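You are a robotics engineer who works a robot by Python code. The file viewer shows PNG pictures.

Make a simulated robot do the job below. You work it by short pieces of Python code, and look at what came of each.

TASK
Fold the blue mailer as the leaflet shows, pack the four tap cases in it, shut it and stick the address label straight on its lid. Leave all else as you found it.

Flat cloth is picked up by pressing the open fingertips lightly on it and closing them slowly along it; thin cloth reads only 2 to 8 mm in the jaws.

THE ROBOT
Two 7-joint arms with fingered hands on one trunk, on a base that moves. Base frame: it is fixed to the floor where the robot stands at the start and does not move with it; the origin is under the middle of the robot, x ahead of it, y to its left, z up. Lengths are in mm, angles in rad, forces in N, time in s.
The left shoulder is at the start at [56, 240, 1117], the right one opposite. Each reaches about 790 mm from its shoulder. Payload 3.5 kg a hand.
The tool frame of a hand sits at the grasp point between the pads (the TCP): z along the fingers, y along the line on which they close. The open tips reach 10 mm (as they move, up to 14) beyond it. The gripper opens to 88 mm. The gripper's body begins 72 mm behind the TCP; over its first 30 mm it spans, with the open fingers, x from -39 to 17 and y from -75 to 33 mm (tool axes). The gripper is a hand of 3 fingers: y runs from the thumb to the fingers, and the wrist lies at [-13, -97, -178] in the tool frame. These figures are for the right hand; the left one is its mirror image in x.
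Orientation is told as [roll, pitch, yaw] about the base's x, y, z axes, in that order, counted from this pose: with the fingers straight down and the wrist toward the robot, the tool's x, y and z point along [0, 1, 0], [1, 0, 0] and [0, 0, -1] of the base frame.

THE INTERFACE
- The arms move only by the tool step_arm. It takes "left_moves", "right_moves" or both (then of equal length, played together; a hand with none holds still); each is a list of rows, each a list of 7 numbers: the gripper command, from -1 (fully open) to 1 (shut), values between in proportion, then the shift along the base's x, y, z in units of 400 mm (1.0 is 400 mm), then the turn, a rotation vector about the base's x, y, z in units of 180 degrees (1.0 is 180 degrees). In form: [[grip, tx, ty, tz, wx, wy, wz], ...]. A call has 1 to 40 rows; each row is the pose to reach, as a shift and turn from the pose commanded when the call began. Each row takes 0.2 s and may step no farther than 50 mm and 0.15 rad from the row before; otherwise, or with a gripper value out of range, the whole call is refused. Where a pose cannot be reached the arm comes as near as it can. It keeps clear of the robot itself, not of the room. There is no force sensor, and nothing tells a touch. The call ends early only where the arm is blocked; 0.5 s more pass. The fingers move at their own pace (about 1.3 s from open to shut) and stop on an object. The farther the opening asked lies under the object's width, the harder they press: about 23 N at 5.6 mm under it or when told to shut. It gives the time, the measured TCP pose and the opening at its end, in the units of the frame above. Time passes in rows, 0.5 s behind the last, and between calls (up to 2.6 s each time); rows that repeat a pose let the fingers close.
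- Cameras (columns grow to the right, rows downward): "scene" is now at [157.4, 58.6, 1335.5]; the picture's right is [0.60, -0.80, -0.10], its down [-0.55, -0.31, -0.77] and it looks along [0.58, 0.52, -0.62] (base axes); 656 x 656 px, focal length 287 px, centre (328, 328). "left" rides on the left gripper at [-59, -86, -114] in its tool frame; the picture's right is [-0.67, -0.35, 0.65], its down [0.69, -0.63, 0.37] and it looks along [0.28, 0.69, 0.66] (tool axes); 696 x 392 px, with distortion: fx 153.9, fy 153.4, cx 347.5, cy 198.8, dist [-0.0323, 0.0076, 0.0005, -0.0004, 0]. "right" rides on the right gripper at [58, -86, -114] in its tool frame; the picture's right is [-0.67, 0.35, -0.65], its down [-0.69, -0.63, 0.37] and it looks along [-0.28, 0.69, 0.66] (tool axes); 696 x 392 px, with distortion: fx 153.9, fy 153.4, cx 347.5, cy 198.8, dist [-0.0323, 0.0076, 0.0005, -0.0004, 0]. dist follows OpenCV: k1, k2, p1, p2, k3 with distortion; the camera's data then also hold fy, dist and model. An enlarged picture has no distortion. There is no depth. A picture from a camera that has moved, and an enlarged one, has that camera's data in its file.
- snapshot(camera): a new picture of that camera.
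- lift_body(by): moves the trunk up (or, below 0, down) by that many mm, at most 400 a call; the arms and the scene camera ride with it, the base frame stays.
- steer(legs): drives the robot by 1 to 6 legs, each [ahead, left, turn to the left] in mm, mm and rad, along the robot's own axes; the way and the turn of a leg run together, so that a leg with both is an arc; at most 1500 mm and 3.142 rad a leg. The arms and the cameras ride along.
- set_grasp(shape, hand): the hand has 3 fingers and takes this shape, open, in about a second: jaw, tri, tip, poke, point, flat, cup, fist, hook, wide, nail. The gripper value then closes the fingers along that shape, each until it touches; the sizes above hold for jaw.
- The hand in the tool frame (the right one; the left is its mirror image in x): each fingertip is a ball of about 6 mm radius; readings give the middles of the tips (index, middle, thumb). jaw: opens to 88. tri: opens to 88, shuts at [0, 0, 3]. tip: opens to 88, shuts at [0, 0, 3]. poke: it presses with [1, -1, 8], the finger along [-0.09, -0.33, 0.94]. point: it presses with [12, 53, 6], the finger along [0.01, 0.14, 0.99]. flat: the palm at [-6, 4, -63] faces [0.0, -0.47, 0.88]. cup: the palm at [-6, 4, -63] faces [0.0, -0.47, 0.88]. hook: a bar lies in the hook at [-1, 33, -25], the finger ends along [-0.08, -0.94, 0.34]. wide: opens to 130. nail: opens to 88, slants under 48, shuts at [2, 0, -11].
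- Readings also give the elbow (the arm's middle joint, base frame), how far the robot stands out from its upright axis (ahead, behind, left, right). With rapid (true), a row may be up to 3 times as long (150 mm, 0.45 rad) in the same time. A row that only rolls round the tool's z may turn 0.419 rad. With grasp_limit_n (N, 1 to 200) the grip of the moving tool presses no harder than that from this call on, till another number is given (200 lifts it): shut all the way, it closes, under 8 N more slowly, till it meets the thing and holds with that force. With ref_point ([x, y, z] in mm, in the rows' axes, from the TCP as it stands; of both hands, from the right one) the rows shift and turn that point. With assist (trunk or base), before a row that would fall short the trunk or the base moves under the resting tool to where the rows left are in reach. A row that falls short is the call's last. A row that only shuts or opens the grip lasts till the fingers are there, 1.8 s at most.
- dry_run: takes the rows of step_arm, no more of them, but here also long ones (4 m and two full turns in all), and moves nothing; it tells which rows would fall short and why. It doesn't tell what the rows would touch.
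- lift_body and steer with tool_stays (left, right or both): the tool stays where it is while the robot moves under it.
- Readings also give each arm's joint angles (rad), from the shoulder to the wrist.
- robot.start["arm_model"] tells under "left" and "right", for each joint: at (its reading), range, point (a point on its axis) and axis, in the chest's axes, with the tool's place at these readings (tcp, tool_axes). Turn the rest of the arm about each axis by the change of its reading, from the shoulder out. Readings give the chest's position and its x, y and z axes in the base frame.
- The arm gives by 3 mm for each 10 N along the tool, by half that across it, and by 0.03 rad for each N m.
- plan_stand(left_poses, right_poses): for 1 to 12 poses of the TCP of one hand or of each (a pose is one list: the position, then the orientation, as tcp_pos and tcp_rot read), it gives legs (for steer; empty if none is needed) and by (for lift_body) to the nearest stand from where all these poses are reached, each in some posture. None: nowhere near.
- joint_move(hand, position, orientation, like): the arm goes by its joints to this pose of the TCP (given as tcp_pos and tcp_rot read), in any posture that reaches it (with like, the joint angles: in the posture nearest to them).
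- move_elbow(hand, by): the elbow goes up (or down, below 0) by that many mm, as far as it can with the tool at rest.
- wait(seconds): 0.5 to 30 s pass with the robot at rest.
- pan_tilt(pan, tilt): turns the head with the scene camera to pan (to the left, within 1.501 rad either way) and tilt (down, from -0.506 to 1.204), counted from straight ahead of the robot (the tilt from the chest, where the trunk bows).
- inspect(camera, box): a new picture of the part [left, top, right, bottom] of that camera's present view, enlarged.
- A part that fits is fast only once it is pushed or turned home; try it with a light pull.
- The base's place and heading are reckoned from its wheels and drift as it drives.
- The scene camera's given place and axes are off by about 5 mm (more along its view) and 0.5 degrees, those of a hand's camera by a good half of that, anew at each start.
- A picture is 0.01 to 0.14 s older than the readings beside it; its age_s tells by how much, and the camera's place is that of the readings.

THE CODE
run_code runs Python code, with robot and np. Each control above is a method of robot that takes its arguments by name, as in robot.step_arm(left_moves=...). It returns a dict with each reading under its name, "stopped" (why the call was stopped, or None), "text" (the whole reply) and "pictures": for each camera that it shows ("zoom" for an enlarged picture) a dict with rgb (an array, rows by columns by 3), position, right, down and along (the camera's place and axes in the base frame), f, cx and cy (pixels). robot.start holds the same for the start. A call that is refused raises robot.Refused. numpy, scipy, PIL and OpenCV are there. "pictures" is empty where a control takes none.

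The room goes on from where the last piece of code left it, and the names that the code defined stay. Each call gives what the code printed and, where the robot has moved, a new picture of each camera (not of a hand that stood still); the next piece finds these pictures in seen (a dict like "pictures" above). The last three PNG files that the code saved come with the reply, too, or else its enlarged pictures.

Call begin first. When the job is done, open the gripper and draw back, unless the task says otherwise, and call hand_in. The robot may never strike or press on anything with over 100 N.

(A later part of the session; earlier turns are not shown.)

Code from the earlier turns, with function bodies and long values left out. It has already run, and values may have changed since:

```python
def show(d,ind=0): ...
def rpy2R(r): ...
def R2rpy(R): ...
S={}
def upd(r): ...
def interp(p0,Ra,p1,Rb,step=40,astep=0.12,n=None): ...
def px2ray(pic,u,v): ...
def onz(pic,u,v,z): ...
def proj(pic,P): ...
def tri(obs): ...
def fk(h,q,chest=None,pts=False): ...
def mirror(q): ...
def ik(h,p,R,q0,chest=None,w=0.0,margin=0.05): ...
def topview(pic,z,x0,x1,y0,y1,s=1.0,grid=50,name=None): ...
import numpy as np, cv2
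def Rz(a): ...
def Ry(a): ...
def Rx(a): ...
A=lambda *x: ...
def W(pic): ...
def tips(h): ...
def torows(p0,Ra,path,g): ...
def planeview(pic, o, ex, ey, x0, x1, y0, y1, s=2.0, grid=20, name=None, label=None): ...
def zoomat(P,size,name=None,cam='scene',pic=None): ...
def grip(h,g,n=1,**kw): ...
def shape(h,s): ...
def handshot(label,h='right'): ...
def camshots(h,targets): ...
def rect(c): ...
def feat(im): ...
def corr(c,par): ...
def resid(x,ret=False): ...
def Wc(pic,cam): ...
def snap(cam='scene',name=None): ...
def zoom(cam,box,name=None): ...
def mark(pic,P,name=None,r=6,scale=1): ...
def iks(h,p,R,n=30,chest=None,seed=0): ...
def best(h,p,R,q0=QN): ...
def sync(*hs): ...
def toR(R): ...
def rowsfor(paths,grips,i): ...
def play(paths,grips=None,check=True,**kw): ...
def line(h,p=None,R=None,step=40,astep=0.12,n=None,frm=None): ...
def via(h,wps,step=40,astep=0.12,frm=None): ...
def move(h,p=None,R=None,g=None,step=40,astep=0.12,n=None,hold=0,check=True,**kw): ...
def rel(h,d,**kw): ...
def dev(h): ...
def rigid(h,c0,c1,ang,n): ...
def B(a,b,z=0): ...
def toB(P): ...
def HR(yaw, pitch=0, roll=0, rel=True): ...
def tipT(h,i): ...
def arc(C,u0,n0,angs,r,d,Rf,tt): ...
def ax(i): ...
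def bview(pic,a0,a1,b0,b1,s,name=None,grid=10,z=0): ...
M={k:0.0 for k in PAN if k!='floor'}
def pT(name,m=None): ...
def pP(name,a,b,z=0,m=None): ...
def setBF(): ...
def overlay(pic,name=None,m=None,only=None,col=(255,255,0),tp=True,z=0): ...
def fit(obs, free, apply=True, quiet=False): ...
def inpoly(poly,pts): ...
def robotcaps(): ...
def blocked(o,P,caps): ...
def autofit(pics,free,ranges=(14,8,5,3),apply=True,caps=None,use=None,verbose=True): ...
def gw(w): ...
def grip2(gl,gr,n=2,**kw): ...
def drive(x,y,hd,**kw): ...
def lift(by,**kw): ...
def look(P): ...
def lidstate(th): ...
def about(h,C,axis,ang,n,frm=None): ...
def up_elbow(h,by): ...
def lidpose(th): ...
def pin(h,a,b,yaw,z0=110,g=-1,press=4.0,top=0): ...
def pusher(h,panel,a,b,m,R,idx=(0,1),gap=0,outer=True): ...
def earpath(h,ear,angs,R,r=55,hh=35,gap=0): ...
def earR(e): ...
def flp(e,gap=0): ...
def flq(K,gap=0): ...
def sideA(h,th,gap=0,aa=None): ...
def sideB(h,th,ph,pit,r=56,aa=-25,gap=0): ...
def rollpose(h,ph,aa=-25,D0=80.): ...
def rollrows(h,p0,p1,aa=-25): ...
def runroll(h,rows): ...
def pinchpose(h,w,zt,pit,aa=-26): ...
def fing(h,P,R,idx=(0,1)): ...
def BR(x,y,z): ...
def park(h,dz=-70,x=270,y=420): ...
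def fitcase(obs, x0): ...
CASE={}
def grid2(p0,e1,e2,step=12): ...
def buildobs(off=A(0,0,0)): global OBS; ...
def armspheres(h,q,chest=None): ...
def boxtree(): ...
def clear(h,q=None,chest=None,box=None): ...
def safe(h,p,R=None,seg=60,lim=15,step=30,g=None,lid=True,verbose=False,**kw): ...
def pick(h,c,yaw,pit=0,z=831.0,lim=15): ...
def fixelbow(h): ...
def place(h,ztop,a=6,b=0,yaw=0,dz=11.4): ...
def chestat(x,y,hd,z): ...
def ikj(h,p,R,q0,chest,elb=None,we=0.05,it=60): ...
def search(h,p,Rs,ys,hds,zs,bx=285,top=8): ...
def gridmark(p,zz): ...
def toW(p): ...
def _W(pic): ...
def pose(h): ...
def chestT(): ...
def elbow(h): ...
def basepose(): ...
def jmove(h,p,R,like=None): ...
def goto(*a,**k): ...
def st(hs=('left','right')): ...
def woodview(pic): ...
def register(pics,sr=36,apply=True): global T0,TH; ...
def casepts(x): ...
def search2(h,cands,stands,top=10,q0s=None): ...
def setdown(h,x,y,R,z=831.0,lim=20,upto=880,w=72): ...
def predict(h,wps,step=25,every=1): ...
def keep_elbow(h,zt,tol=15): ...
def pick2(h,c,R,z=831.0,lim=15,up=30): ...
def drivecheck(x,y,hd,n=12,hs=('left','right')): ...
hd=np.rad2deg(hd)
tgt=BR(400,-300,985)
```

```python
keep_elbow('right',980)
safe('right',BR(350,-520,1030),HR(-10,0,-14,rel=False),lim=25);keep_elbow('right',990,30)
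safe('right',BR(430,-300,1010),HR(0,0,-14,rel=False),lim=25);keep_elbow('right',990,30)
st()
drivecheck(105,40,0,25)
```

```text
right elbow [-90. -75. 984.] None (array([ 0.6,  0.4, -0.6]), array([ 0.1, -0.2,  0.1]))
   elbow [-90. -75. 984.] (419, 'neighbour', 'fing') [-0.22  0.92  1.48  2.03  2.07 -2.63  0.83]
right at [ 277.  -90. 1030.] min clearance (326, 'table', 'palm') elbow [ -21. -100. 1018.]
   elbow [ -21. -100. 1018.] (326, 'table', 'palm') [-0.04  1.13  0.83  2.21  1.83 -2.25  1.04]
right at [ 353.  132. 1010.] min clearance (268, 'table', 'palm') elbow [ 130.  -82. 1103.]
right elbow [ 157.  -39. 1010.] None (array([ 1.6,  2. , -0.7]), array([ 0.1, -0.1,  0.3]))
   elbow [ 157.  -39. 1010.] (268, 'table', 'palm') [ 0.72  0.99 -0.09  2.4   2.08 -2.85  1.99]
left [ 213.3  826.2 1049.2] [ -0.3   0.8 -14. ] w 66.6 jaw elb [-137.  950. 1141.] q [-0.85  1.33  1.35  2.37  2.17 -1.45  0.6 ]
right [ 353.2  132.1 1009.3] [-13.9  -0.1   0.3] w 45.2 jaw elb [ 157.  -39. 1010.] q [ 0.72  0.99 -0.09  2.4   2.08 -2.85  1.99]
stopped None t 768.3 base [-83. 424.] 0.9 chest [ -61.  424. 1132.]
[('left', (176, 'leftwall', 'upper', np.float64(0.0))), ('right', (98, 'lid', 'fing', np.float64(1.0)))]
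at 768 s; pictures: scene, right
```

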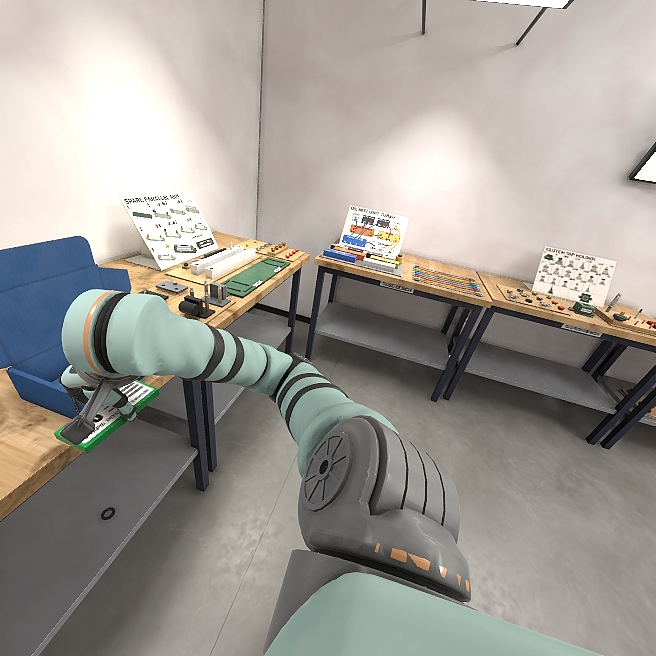

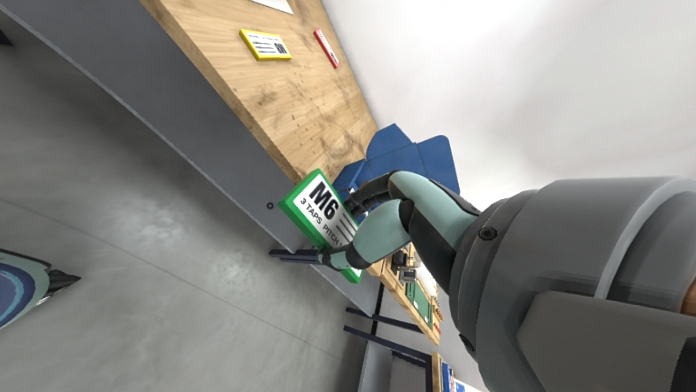

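```python
drive(100,60,0);look(A(650,100,830))
register([zoomat([800,300,820],300),snap('left')]);st()
ps=zoomat(B(20,0,100),330)
overlay(ps,'a.png')
predict('right',[(B(-4,0,135),HR(0,0,-14)),(B(6,0,24),HR(0,0,-14))])
```

```text
base [105.  53.] -0.3
register: n 316 inliers 254 shift [-2.3 -6.5] at [947. 355.] rot deg -0.74
left [ 402.2  451.  1049.6] [ -0.3   0.7 -15.5] w 66.6 jaw elb [  55.  583. 1146.] q [-0.85  1.33  1.35  2.37  2.17 -1.45  0.6 ]
right [ 522.3 -245.  1009.5] [-14.1  -0.1  -1.4] w 44.8 jaw elb [ 316. -418. 1011.] q [ 0.72  0.99 -0.09  2.4   2.08 -2.85  1.99]
stopped None t 773.4 base [98. 58.] -1.0 chest [ 117.   57. 1133.]
[616. -55. 958.] worst (23, 'lid', 'fing') end (23, 'lid', 'fing') err 0.0 [ 1.07  0.43 -0.6   1.91  1.51 -2.76  1.96] [ 421. -246.  981.] margin 0.1
[626. -55. 847.] worst (9, 'lid', 'fing') end (9, 'lid', 'fing') err 0.0 [ 0.95  0.49 -0.81  1.8   1.01 -2.16  1.66] [ 395. -269.  954.] margin 0.7
at 773 s; pictures: scene, right, left, a.png
```

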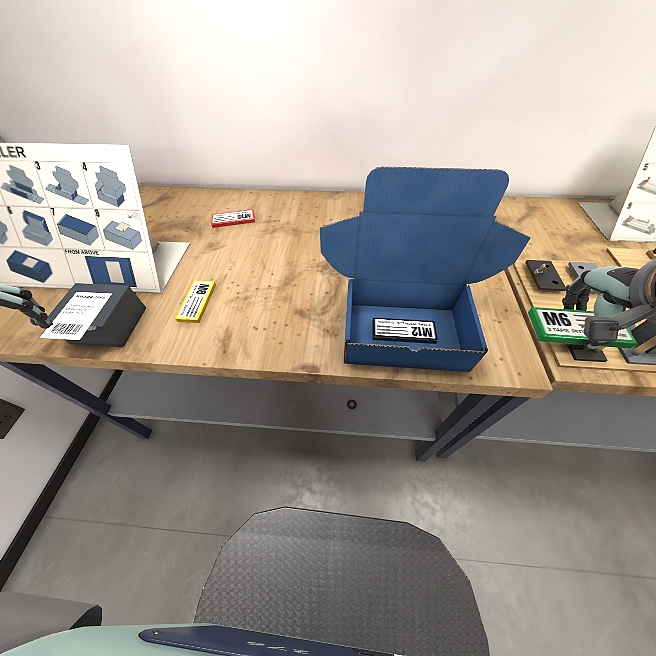

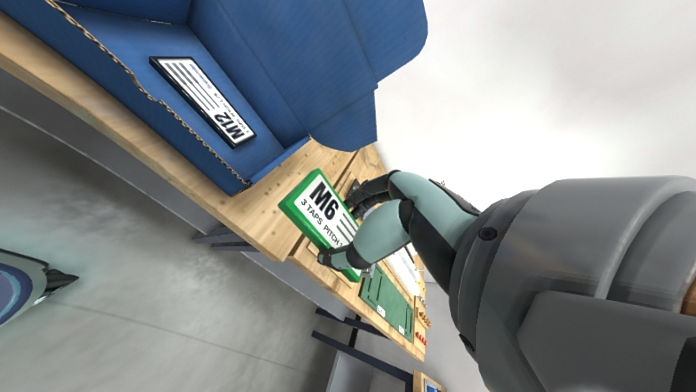

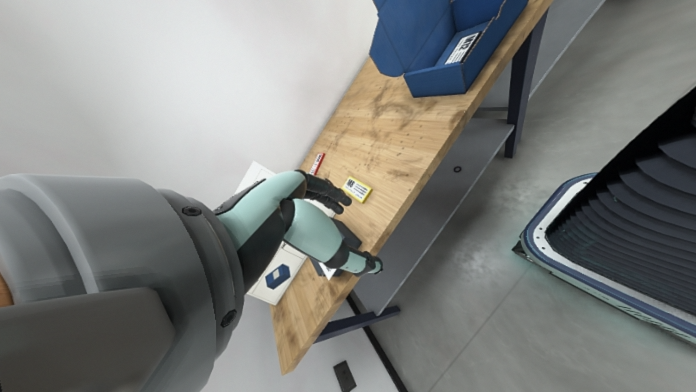

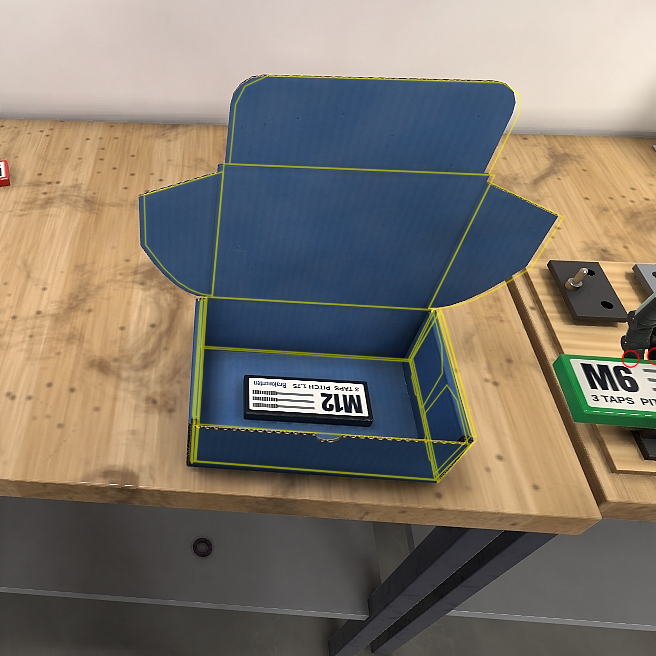

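```python
register([zoomat([800,300,820],300),zoomat([600,200,820],300),zoomat([950,100,820],300)])
ps=zoomat(B(20,0,100),330);pr=snap('right')
autofit([ps],['x','y','yaw']);setBF();print(M)
overlay(ps,'a.png');overlay(pr,'b.png')
topview(ps,823+12.3,540,700,-180,70,3,20,'c.png')
```

```text
register: n 519 inliers 505 shift [0.1 0.1] at [968. 383.] rot deg 0.03
{'x': 619.9, 'y': -51.4, 'yaw': 0.4} n 156 med 0.2 inl {'F': 28, 'K': 2, 'eFR': 2, 'fL': 27, 'fR': 27, 'iR': 6, 'lid': 3, 'sR': 10, 'tuck': 43}
{'F': 85.014916969612, 'eFL': 90, 'eFR': 90, 'K': 87.30634634767851, 'eKL': 90, 'eKR': 90, 'sL': 89.08656787953095, 'tL': 90, 'iL': 90, 'sR': 87.73129391492095, 'tR': 90, 'iR': 90, 'lid': 0.6579307060464723, 'fL': 2.622358734120391, 'fR': 6.388395314303376, 'tuck': 1.2948002642976508, 'x': 619.8510930803243, 'y': -51.39436928557362, 'yaw': 0.43637752366912785, 'z': 823, 'pitch': 0, 'roll': 0}
at 773 s; pictures: a.png, b.png, c.png
```

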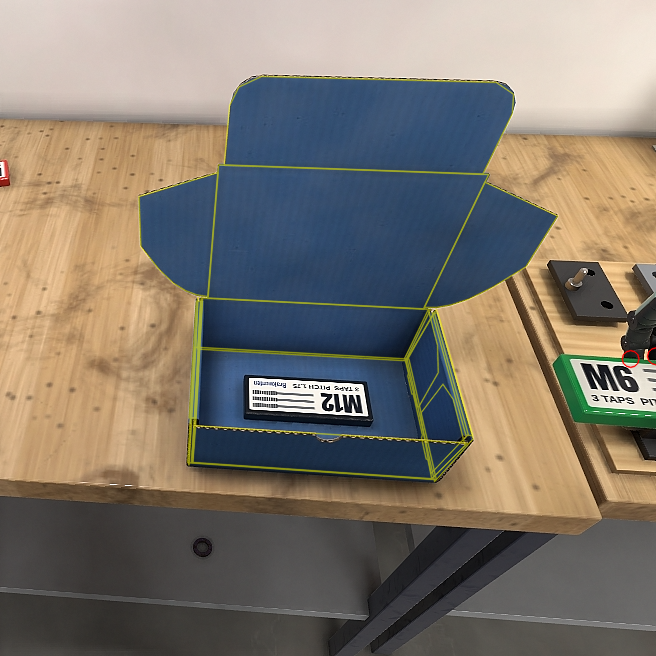

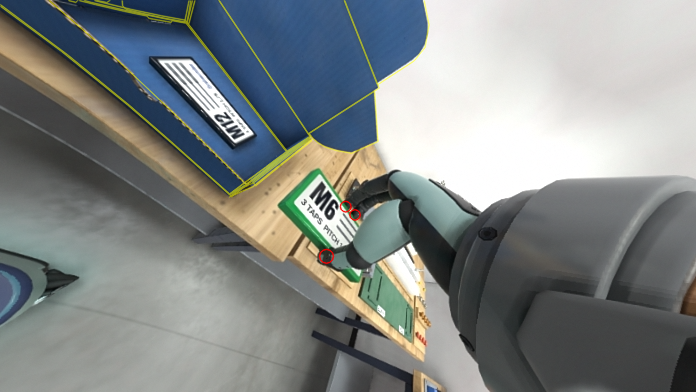

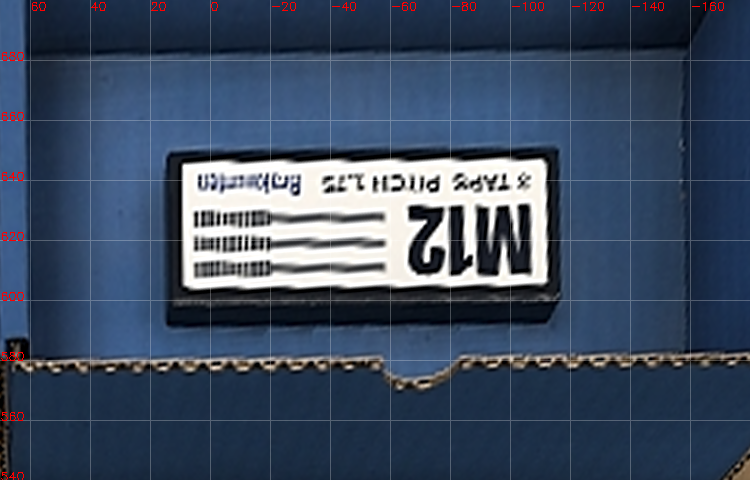

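```python
def place2(h,ztop,roll=0,a=5,b=0,yaw=0,dz=11.2):
    R=HR(yaw,0,roll)
    safe(h,B(a-10,b,135),R,lim=5);sync(h)
    move(h,B(a,b,ztop+dz+22),R,step=15);sync(h)
    move(h,B(a,b,ztop+dz+4),R,step=6,check=False);d0=dev(h)[0]
    move(h,B(a,b,ztop+dz-0.3)-d0,R,step=3,check=False);print('placed',d0,dev(h),S[h+'_width'])
    grip(h,gw(64),3,grasp_limit_n=200)
    move(h,B(a-3,b,125),R,step=15)
safe('right',A(590,-150,990),HR(0,0,-14),lim=10)
place2('right',12.3,roll=-14)
safe('right',A(530,-230,1000),HR(0,0,0),lim=10)
ps=zoomat(B(20,0,100),330);overlay(ps,'a.png');topview(ps,823+25,540,700,-180,70,3,20,'c.png');st()
```

```text
right at [ 590. -152.  990.] min clearance (53, 'lid', 'fing') elbow [ 397. -366. 1049.]
right at [615. -54. 958.] min clearance (27, 'lid', 'fing') elbow [ 437. -287. 1048.]
placed [0.1 1.7 1.3] (array([0.4, 0.8, 1.5]), array([ 0.4, -0.3, -0.1])) 44.9
right at [ 530. -231. 1000.] min clearance (46, 'lid', 'fing') elbow [ 282. -450. 1048.]
left [ 402.   450.9 1049.7] [ -0.3   0.7 -15.7] w 66.6 jaw elb [  58.  585. 1144.] q [-0.85  1.33  1.34  2.37  2.16 -1.45  0.6 ]
right [ 530.1 -230.8 1000.5] [0.3 0.1 0.1] w 63.6 jaw elb [ 282. -450. 1048.] q [ 0.62  1.2  -0.08  2.35  1.74 -2.05  1.58]
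stopped None t 788.9 base [99. 57.] -1.0 chest [ 117.   57. 1132.]
at 789 s; pictures: scene, right, a.png, c.png
```

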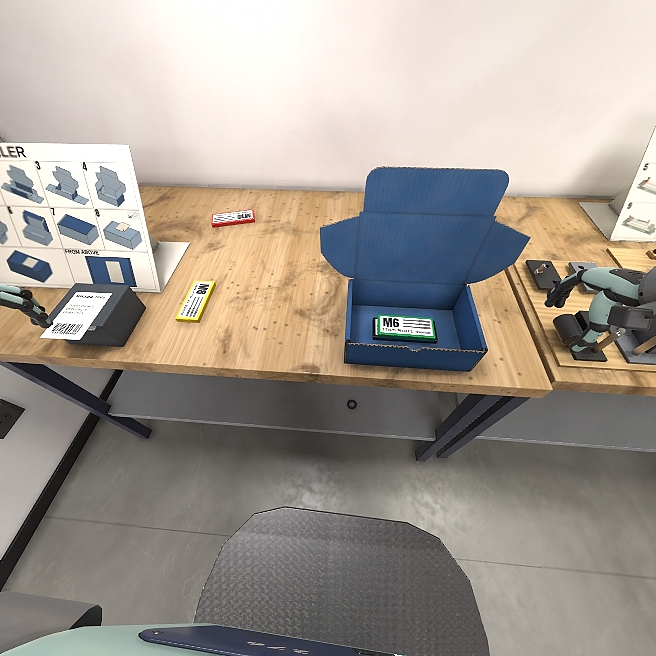

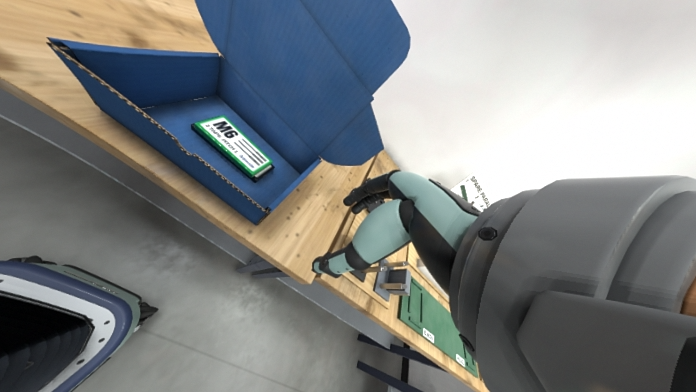

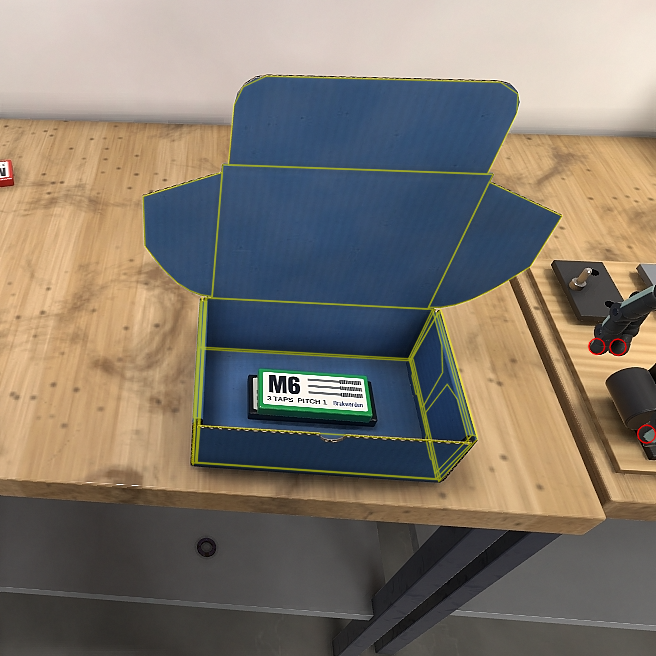

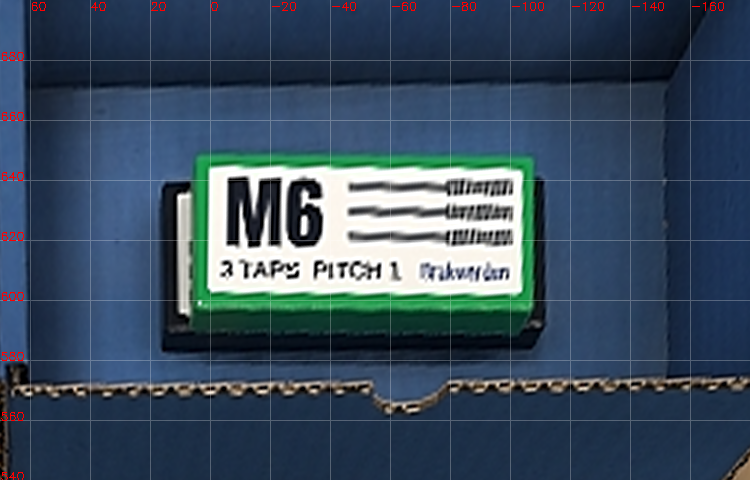

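```python
c=CASE['red'];ql=np.array(S['left_joint angles'],float)
q0L=[A(1.0,1.0,-0.8,1,1.5,-1.3,0.3),A(0.6,1.2,-0.1,2.3,1.7,-2.0,1.5)]
res=search2('left',[('red',A(c[0],c[1],831),HR(17.5,0,0,rel=False))],[(x,y,hd,1120) for x in(240,270) for y in(0,50,100,150) for hd in(0,)],top=8,q0s=q0L)
res=search2('right',[('red',A(c[0],c[1],831),HR(17.5,0,0,rel=False))],[(x,y,hd,1120) for x in(240,270) for y in(500,550,600) for hd in(0,)],top=8,q0s=q0L)
c=CASE['yellow']
res=search2('left',[('yel',A(c[0],c[1],831),HR(-90,0,0,rel=False))],[(x,y,hd,1120) for x in(120,170,240) for y in(50,120,200) for hd in(0,)],top=8,q0s=q0L)
res=search2('right',[('yel',A(c[0],c[1],831),HR(90,0,0,rel=False))],[(x,y,hd,1120) for x in(120,170,240) for y in(400,500,550) for hd in(0,)],top=8,q0s=q0L)
```

```text
left 0
right 0
left 41
   ((39, 'dispenser', 'cam'), 'yel', (120, 50, 0, 1120), 568, [1.25, 1.15, -1.31, 0.96, 2.81, -1.55, -1.26], [413.0, 502.0, 1091.0], np.float64(0.05))
   ((39, 'dispenser', 'cam'), 'yel', (120, 120, 0, 1120), 544, [1.31, 1.14, -1.38, 1.17, 2.72, -1.34, -1.17], [420.0, 566.0, 1099.0], np.float64(0.14))
   ((39, 'dispenser', 'cam'), 'yel', (120, 200, 0, 1120), 526, [1.37, 1.06, -1.42, 1.3, 2.59, -1.17, -1.03], [438.0, 626.0, 1100.0], np.float64(0.27))
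   ((39, 'dispenser', 'cam'), 'yel', (170, 50, 0, 1120), 524, [1.19, 1.34, -1.33, 1.29, 2.77, -1.37, -1.27], [420.0, 538.0, 1111.0], np.float64(0.09))
   ((39, 'dispenser', 'cam'), 'yel', (170, 120, 0, 1120), 497, [1.25, 1.31, -1.38, 1.46, 2.65, -1.19, -1.15], [433.0, 599.0, 1114.0], np.float64(0.21))
   ((39, 'dispenser', 'cam'), 'yel', (170, 200, 0, 1120), 478, [1.33, 1.21, -1.43, 1.58, 2.49, -1.04, -0.98], [459.0, 657.0, 1112.0], np.float64(0.37))
   ((39, 'dispenser', 'cam'), 'yel', (240, 50, 0, 1120), 464, [1.03, 1.55, -1.26, 1.62, 2.7, -1.21, -1.29], [433.0, 567.0, 1133.0], np.float64(0.16))
   ((39, 'dispenser', 'cam'), 'yel', (240, 120, 0, 1120), 433, [1.13, 1.5, -1.33, 1.78, 2.55, -1.04, -1.13], [453.0, 628.0, 1132.0], np.float64(0.32))
right 54
   ((44, 'leaflet', 'fing'), 'yel', (120, 400, 0, 1120), 544, [1.51, 0.55, -1.42, 1.18, 2.26, -0.99, -0.6], [501.0, 115.0, 1079.0], np.float64(0.6))
   ((44, 'leaflet', 'fing'), 'yel', (120, 500, 0, 1120), 523, [1.46, 0.8, -1.43, 1.32, 2.37, -1.02, -0.75], [480.0, 140.0, 1088.0], np.float64(0.5))
   ((44, 'leaflet', 'fing'), 'yel', (120, 550, 0, 1120), 520, [1.43, 0.91, -1.43, 1.34, 2.44, -1.05, -0.84], [466.0, 161.0, 1093.0], np.float64(0.42))
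   ((44, 'leaflet', 'fing'), 'yel', (170, 400, 0, 1120), 498, [1.49, 0.65, -1.44, 1.47, 2.07, -0.89, -0.4], [545.0, 84.0, 1082.0], np.float64(0.79))
   ((44, 'leaflet', 'fing'), 'yel', (170, 500, 0, 1120), 475, [1.43, 0.92, -1.45, 1.6, 2.21, -0.9, -0.6], [515.0, 110.0, 1095.0], np.float64(0.66))
   ((44, 'leaflet', 'fing'), 'yel', (170, 550, 0, 1120), 471, [1.4, 1.03, -1.45, 1.62, 2.3, -0.93, -0.73], [496.0, 130.0, 1102.0], np.float64(0.56))
   ((44, 'leaflet', 'fing'), 'yel', (240, 400, 0, 1120), 434, [1.47, 0.74, -1.46, 1.79, 1.78, -0.81, -0.08], [607.0, 57.0, 1083.0], np.float64(0.72))
   ((44, 'leaflet', 'fing'), 'yel', (240, 500, 0, 1120), 408, [1.41, 1.03, -1.48, 1.92, 1.95, -0.78, -0.37], [566.0, 80.0, 1103.0], np.float64(0.6))
at 789 s; pictures: none, as the robot has not moved
```

```python
c=CASE['red']
cands=[((p,r),A(c[0],c[1],831),HR(17.5,p,r,rel=False)) for p in(0,-4) for r in(0,12)]
res=search2('left',cands,[(x,y,hd,z) for x in(260,280) for y in(0,50,100,150) for hd,z in((0,1050),(0,1090),(-15,1060))],top=8,q0s=q0L)
cands=[((p,r),A(c[0],c[1],831),HR(17.5,p,r,rel=False)) for p in(0,-4) for r in(0,)]
res=search2('right',cands,[(x,y,hd,z) for x in(260,280) for y in(450,500,550,600) for hd,z in((0,1050),(0,1090),(20,1060))],top=8,q0s=q0L)
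z=zoomat([840,420,825],170);topview(z,832.5,580,1080,340,520,2,20,'a.png')
```

```text
left 456
   ((55, 'table', 'palm'), (-4, 0), (260, 0, 0, 1050), 581, [1.78, 1.07, -1.93, 0.88, 1.84, -0.67, 0.83], [622.0, 400.0, 1086.0], np.float64(0.64))
   ((55, 'table', 'palm'), (-4, 0), (280, 0, 0, 1090), 579, [1.68, 1.01, -2.0, 0.87, 1.81, -0.56, 0.86], [631.0, 397.0, 1112.0], np.float64(0.57))
   ((54, 'leaflet', 'fore'), (0, 0), (260, 0, -15, 1060), 550, [1.6, 1.5, -1.82, 1.09, 1.81, -0.7, 0.83], [638.0, 408.0, 1106.0], np.float64(0.75))
   ((54, 'leaflet', 'fore'), (-4, 0), (260, 0, -15, 1060), 539, [1.6, 1.54, -1.83, 1.17, 1.62, -0.63, 0.97], [630.0, 415.0, 1109.0], np.float64(0.74))
   ((54, 'table', 'palm'), (-4, 12), (260, 0, -15, 1060), 537, [1.12, 1.44, -1.01, 1.19, 1.29, -1.1, 1.09], [629.0, 421.0, 1051.0], np.float64(1.12))
   ((54, 'table', 'palm'), (-4, 12), (260, 50, 0, 1050), 572, [1.55, 0.97, -1.28, 0.97, 1.28, -1.2, 1.14], [630.0, 439.0, 1036.0], np.float64(0.94))
   ((54, 'table', 'palm'), (-4, 12), (260, 50, -15, 1060), 524, [1.71, 1.44, -1.88, 1.29, 1.37, -0.93, 1.35], [653.0, 439.0, 1115.0], np.float64(0.68))
   ((54, 'table', 'palm'), (-4, 12), (260, 100, 0, 1050), 567, [1.84, 0.91, -1.85, 1.03, 1.49, -1.05, 1.33], [647.0, 455.0, 1089.0], np.float64(0.72))
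right 210
   ((55, 'table', 'palm'), (-4, 0), (260, 450, 20, 1060), 508, [1.44, 1.09, -1.21, 1.43, 1.27, -1.09, 1.21], [726.0, 162.0, 1040.0], np.float64(1.08))
   ((55, 'table', 'palm'), (-4, 0), (260, 500, 0, 1050), 576, [1.69, 0.59, -1.33, 0.96, 1.45, -0.96, 0.83], [671.0, 220.0, 1032.0], np.float64(0.92))
   ((55, 'table', 'palm'), (-4, 0), (260, 500, 20, 1060), 497, [1.36, 1.21, -1.16, 1.49, 1.3, -1.03, 1.12], [711.0, 176.0, 1043.0], np.float64(1.03))
   ((55, 'table', 'palm'), (-4, 0), (260, 550, 0, 1050), 567, [1.65, 0.71, -1.32, 1.03, 1.49, -0.94, 0.76], [663.0, 232.0, 1034.0], np.float64(1.0))
   ((55, 'table', 'palm'), (-4, 0), (260, 550, 20, 1060), 491, [1.27, 1.31, -1.09, 1.51, 1.34, -0.97, 1.0], [693.0, 195.0, 1045.0], np.float64(1.0))
   ((55, 'table', 'palm'), (-4, 0), (260, 600, 0, 1050), 563, [1.62, 0.82, -1.31, 1.07, 1.54, -0.91, 0.65], [652.0, 251.0, 1035.0], np.float64(1.03))
   ((55, 'table', 'palm'), (-4, 0), (260, 600, 0, 1090), 581, [1.55, 0.7, -1.38, 0.89, 1.59, -0.78, 0.52], [645.0, 275.0, 1059.0], np.float64(0.86))
   ((55, 'table', 'palm'), (-4, 0), (260, 600, 20, 1060), 491, [1.16, 1.4, -1.01, 1.51, 1.41, -0.91, 0.85], [674.0, 219.0, 1048.0], np.float64(1.01))
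at 789 s; pictures: a.png
```

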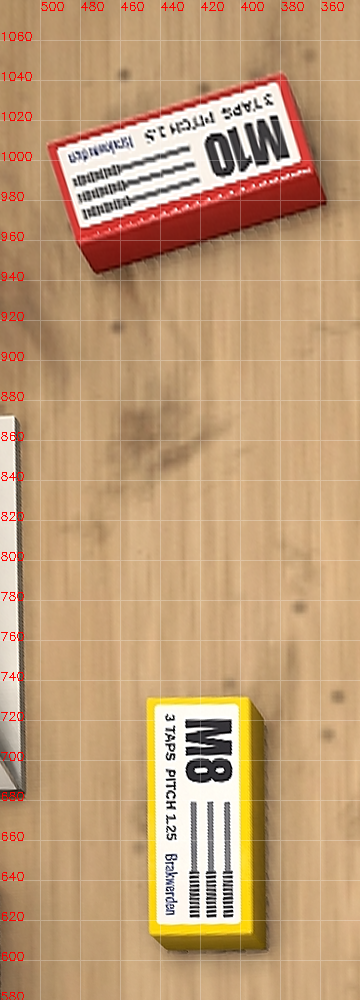

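```python
CASE['yellow'][:3]=(672,421,0.3)
drivecheck(130,480,0,25)
drive(130,480,0);look(A(750,350,830))
register([zoomat([850,300,820],300),snap('right')]);st()
z=zoomat([675,420,825],170);topview(z,832.5,580,780,340,520,3,20,'a.png')
Ry_=HR(90.3,0,0,rel=False)
predict('right',[(A(620,330,960),HR(50,0,0,rel=False)),(A(672,421,890),Ry_),(A(672,421,831),Ry_)])
```

```text
[('left', (119, 'leftwall', 'upper', np.float64(1.0))), ('right', (72, 'lid', 'fing', np.float64(0.83)))]
base [129. 488.] 0.0
register: n 412 inliers 397 shift [ 0.3 -0.5] at [968. 295.] rot deg 0.05
left [ 426.   883.7 1050.9] [ -0.3   0.7 -14.4] w 66.6 jaw elb [  76. 1010. 1143.] q [-0.85  1.33  1.34  2.37  2.17 -1.45  0.6 ]
right [ 567.   204.2 1001.8] [0.2 0.1 1.3] w 63.6 jaw elb [ 322.  -22. 1048.] q [ 0.62  1.2  -0.08  2.35  1.75 -2.05  1.58]
stopped None t 792.9 base [129. 487.] 0.1 chest [ 149.  483. 1132.]
[620. 330. 960.] worst (107, 'lid', 'fing') end (123, 'table', 'upper') err 0.0 [ 0.82  0.72 -0.25  2.    1.74 -1.95  0.65] [402.  83. 970.] margin 0.51
[672. 421. 890.] worst (50, 'dispenser', 'fing') end (50, 'dispenser', 'fing') err 0.0 [ 1.01  0.37 -0.33  1.37  1.84 -1.99 -0.21] [451. 193. 965.] margin 0.77
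[672. 421. 831.] worst (45, 'leaflet', 'fing') end (45, 'leaflet', 'fing') err 0.0 [ 0.93  0.31 -0.33  1.29  1.71 -1.89 -0.38] [434. 202. 940.] margin 0.72
at 793 s; pictures: scene, right, left, a.png
```

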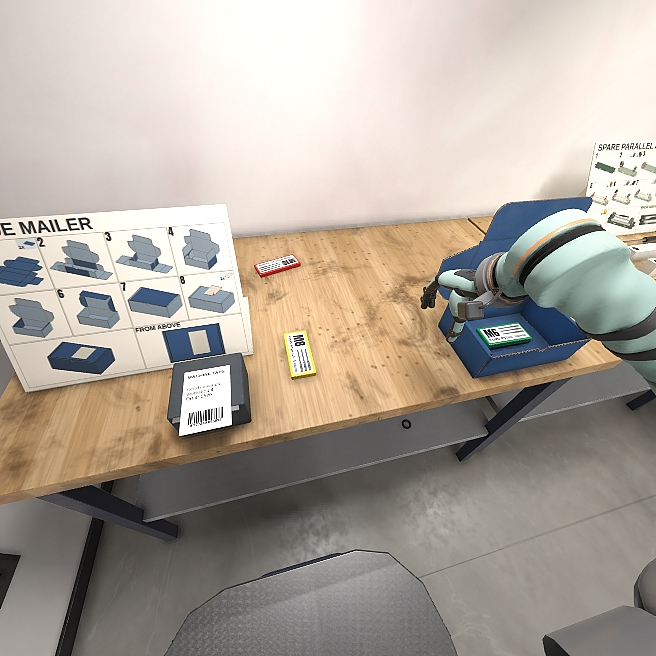

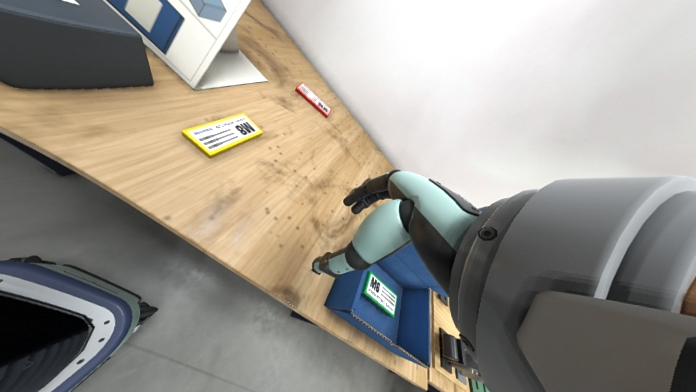

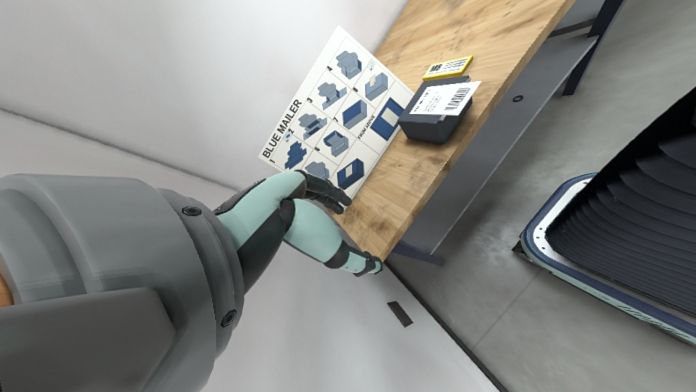

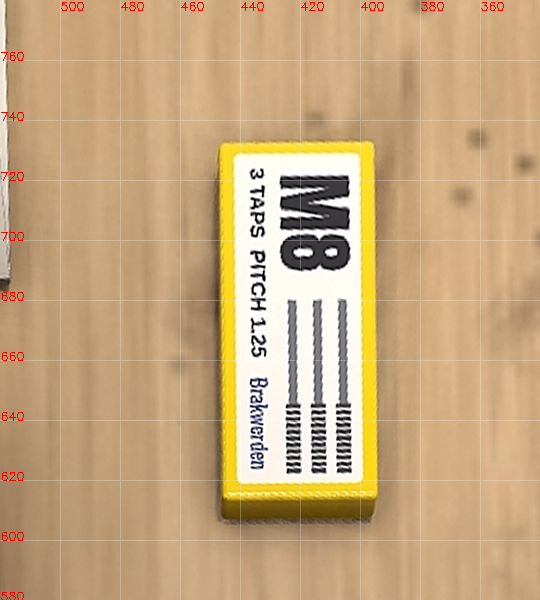

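```python
CASE['yellow'][:3]=(673.5,420.8,0.5)
LP1=zoomat([580,595,880],130,'a.png')
LP2=zoomat([580,595,880],150,'b.png',cam='left')
Ry_=HR(90.5,0,0,rel=False)
safe('right',A(620,330,960),HR(50,0,0,rel=False),lim=20)
LP3=zoomat([580,595,880],200,'c.png',cam='right')
safe('right',A(673.5,420.8,890),Ry_,lim=20)
pick2('right',CASE['yellow'],Ry_,lim=20)
safe('right',A(620,330,960),HR(50,0,0,rel=False),lim=20)
safe('right',A(570,230,1000),HR(0,0,0,rel=False),lim=20);st()
```

```text
right at [621. 333. 960.] min clearance (121, 'lid', 'fing') elbow [404.  83. 971.]
right at [673. 423. 890.] min clearance (48, 'dispenser', 'fing') elbow [451. 190. 970.]
right at [674. 422. 853.] min clearance (50, 'dispenser', 'fing') elbow [441. 197. 952.]
down [-1.  -0.7  0. ] (array([-0.8, -1.6,  0.2]), array([-0.2, -0.1, -0.2])) [828.  828.1 828.2]
width 45.4 (array([-0.7, -1.5,  0.2]), array([-0.2, -0.1, -0.2])) [[669. 446. 828.]
 [682. 447. 829.]
 [675. 387. 829.]]
width 45.4
right at [621. 327. 963.] min clearance (74, 'dispenser', 'fing') elbow [402.  82. 972.]
right at [ 569.  227. 1001.] min clearance (112, 'lid', 'fing') elbow [ 345.  -12. 1056.]
left [ 425.9  883.9 1050.6] [ -0.4   0.7 -14.4] w 66.6 jaw elb [  78. 1005. 1143.] q [-0.85  1.33  1.34  2.37  2.16 -1.45  0.6 ]
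right [ 568.8  227.2 1000.6] [ 0.  -0.1 -0.2] w 45.4 jaw elb [ 345.  -12. 1056.] q [ 0.74  1.19 -0.22  2.37  1.75 -2.12  1.73]
stopped None t 816.2 base [129. 487.] 0.1 chest [ 149.  483. 1132.]
at 816 s; pictures: scene, right, a.png, b.png, c.png
```

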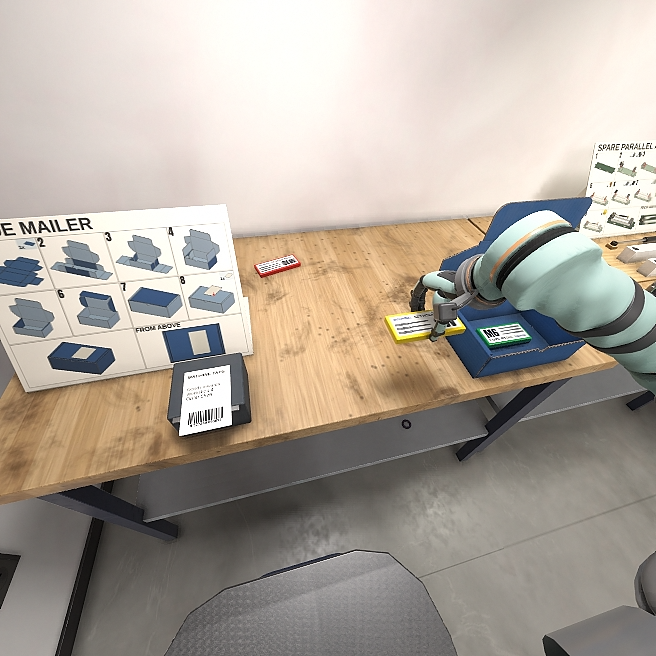

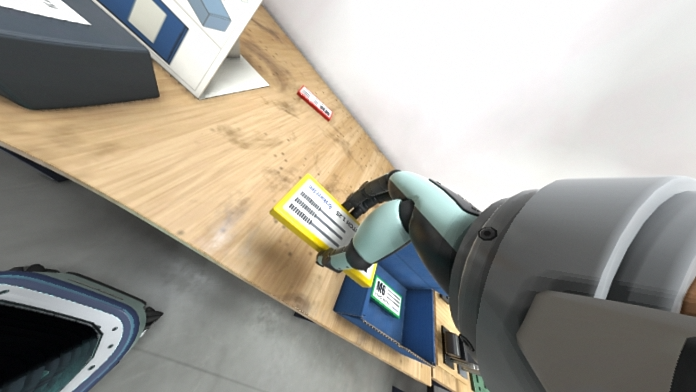

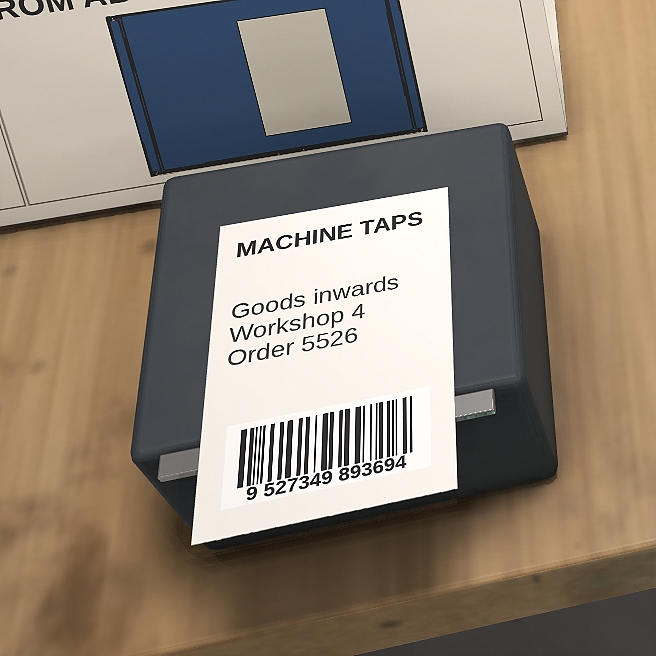

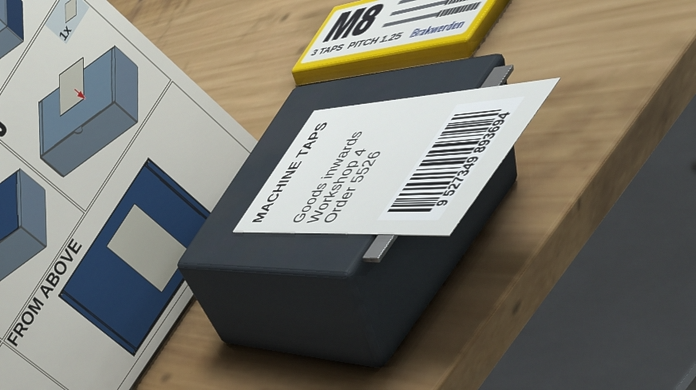

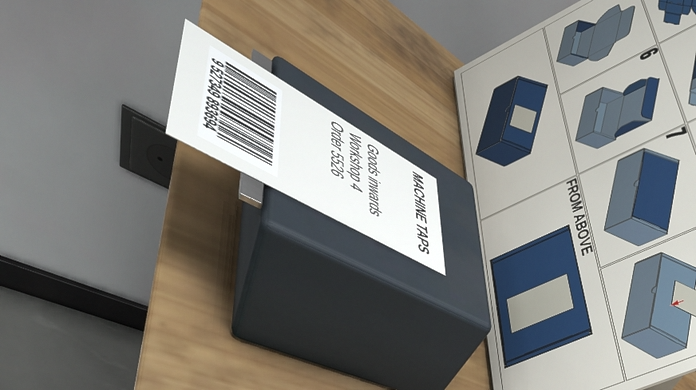

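```python
LAB={}
for k,o in dict(FL=[(220,226),(233,232),(437,171)],FR=[(448,187),(314,110),(446,275)],NR=[(457,489),(559,78),(167,133)],NL=[(191,545),(451,235),(185,19)]).items():
    LAB[k]=tri(*[(p,u,v) for p,(u,v) in zip([LP1,LP2,LP3],o)]) if tri.__code__.co_flags&4 else tri([(p,u,v) for p,(u,v) in zip([LP1,LP2,LP3],o)])
    print(k,LAB[k])
```

```text
FL (array([618.32141087, 629.60633908, 897.64632866]), [0.6, 1.0, 1.0])
FR (array([621.25527631, 552.86208231, 895.52620383]), [0.3, 0.2, 0.2])
NR (array([507.43236452, 550.79460067, 895.01241634]), [0.8, 0.6, 0.4])
NL (array([505.402434  , 626.64442035, 895.15464618]), [0.9, 0.7, 0.8])
at 816 s; pictures: none, as the robot has not moved
```

```python
drivecheck(100,60,0,25)
drive(100,60,0);look(A(650,100,830))
register([zoomat([800,300,820],300),zoomat([600,200,820],300),zoomat([950,100,820],300)])
ps=zoomat(B(20,0,100),330)
autofit([ps],['x','y','yaw']);overlay(ps,'a.png');topview(ps,823+25,540,700,-180,70,3,20,'c.png');st()
```

```text
[('left', (112, 'leftwall', 'upper', np.float64(0.0))), ('right', (72, 'lid', 'fing', np.float64(0.21)))]
base [106.  52.] -0.4
register: n 532 inliers 508 shift [-3.6  7.8] at [964. 379.] rot deg 0.32
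{'x': 620.4, 'y': -51.2, 'yaw': 0.5} n 153 med 0.23 inl {'F': 28, 'K': 2, 'eFR': 2, 'fL': 27, 'fR': 27, 'iR': 5, 'lid': 3, 'sR': 10, 'tuck': 43}
left [ 397.4  453.7 1050.5] [ -0.2   0.7 -14.8] w 66.6 jaw elb [  49.  580. 1144.] q [-0.85  1.33  1.34  2.37  2.16 -1.45  0.6 ]
right [ 537.7 -202.3 1000.5] [-0.1  0.1 -0.5] w 45.4 jaw elb [ 314. -441. 1057.] q [ 0.75  1.19 -0.22  2.37  1.75 -2.12  1.73]
stopped None t 820.2 base [104.  56.] -0.1 chest [ 119.   55. 1133.]
at 820 s; pictures: scene, right, left, a.png, c.png
```

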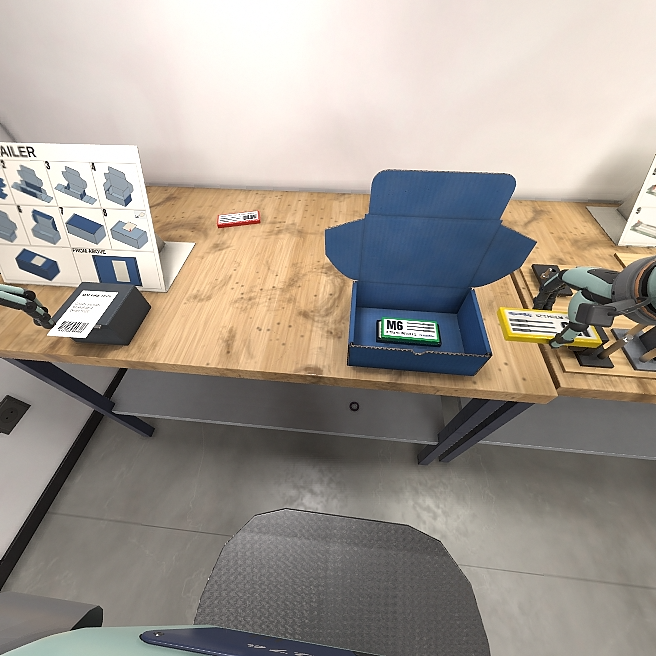

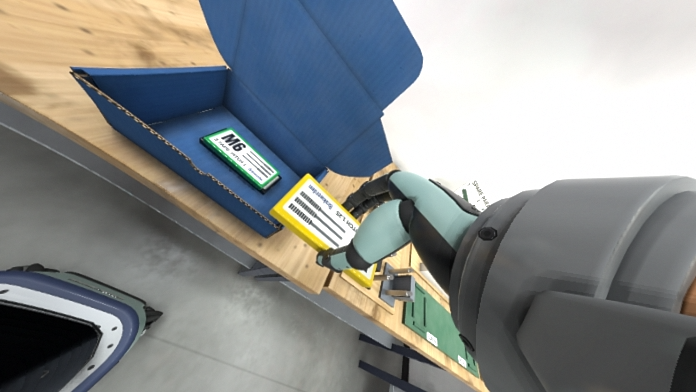

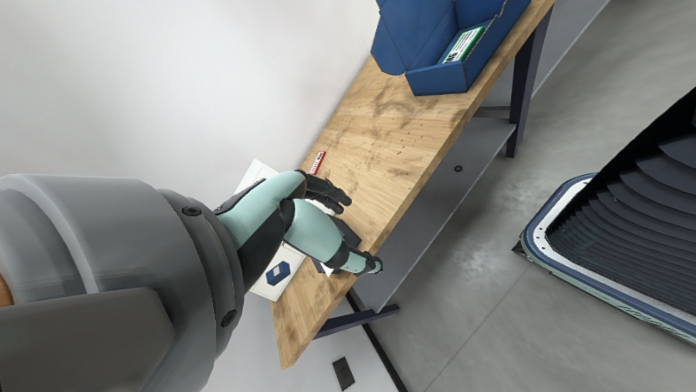

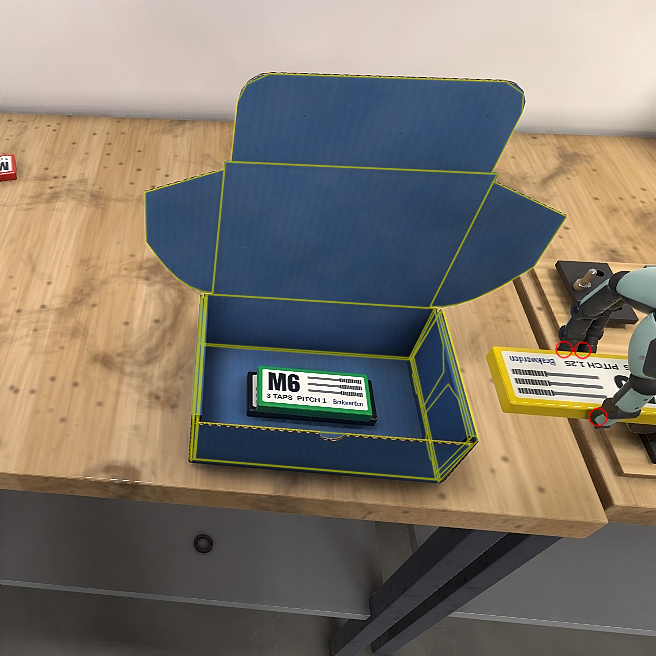

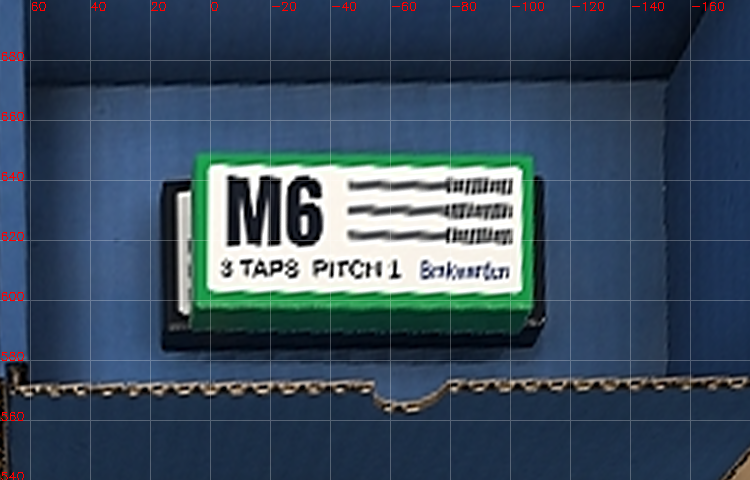

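```python
safe('right',A(590,-130,985),HR(0,0,0),lim=10)
place2('right',24.8,roll=0,a=4.5)
safe('right',A(540,-220,1000),HR(0,0,0),lim=10)
ps=zoomat(B(20,0,100),330);overlay(ps,'a.png');topview(ps,823+37.5,540,700,-180,70,3,20,'c.png');st()
c=CASE['red'];bt=boxtree()
for sd in [(255,570,10,1060),(255,600,10,1060),(255,590,15,1070),(250,600,20,1090)]:
    ch=chestat(*sd);R=HR(17.5,0,0,rel=False);p=A(c[0],c[1],831)
    q,e=ikj('right',p,R,A(1.4,1.0,-1.1,1.3,1.4,-1,0.8),ch,elb=A(680,200,1020),it=40)
    print(sd,round(e,1),clear('right',q,ch,bt),q.round(2),fk('right',q,ch,True)[2][3].round(),clear('left',None,ch,bt))
```

```text
right at [ 591. -133.  984.] min clearance (52, 'lid', 'fing') elbow [ 383. -381. 1038.]
right at [613. -55. 956.] min clearance (27, 'lid', 'fing') elbow [ 422. -313. 1021.]
placed [-0.1 -1.2  0.3] (array([ 1.1, -0.7,  2. ]), array([ 0.2, -0.2,  0. ])) 45.1
right at [ 541. -222. 1000.] min clearance (40, 'lid', 'fing') elbow [ 297. -446. 1052.]
left [ 400.3  452.6 1049.5] [ -0.4   0.8 -14.8] w 66.6 jaw elb [  49.  581. 1144.] q [-0.85  1.33  1.34  2.37  2.16 -1.45  0.6 ]
right [ 541.4 -221.6  999.9] [-0.2  0.2  0.5] w 63.9 jaw elb [ 297. -446. 1052.] q [ 0.67  1.21 -0.15  2.34  1.73 -2.05  1.6 ]
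stopped None t 834.4 base [104.  56.] -0.1 chest [ 117.   54. 1132.]
(255, 570, 10, 1060) 0.0 (44, 'lid', 'upper') [ 1.42  0.98 -1.07  1.2   1.47 -1.1   0.77] [ 675.  231. 1023.] (41, 'leftwall', 'upper')
(255, 600, 10, 1060) 0.0 (54, 'table', 'palm') [ 1.39  1.04 -1.05  1.21  1.51 -1.08  0.7 ] [ 667.  245. 1025.] (11, 'leftwall', 'upper')
(255, 590, 15, 1070) 0.0 (47, 'lid', 'upper') [ 1.24  1.13 -0.95  1.29  1.46 -1.09  0.75] [ 673.  235. 1025.] (33, 'leftwall', 'upper')
(250, 600, 20, 1090) 0.0 (54, 'table', 'palm') [ 1.03  1.19 -0.79  1.3   1.43 -1.06  0.7 ] [ 668.  244. 1031.] (42, 'leftwall', 'upper')
at 834 s; pictures: scene, right, a.png, c.png
```

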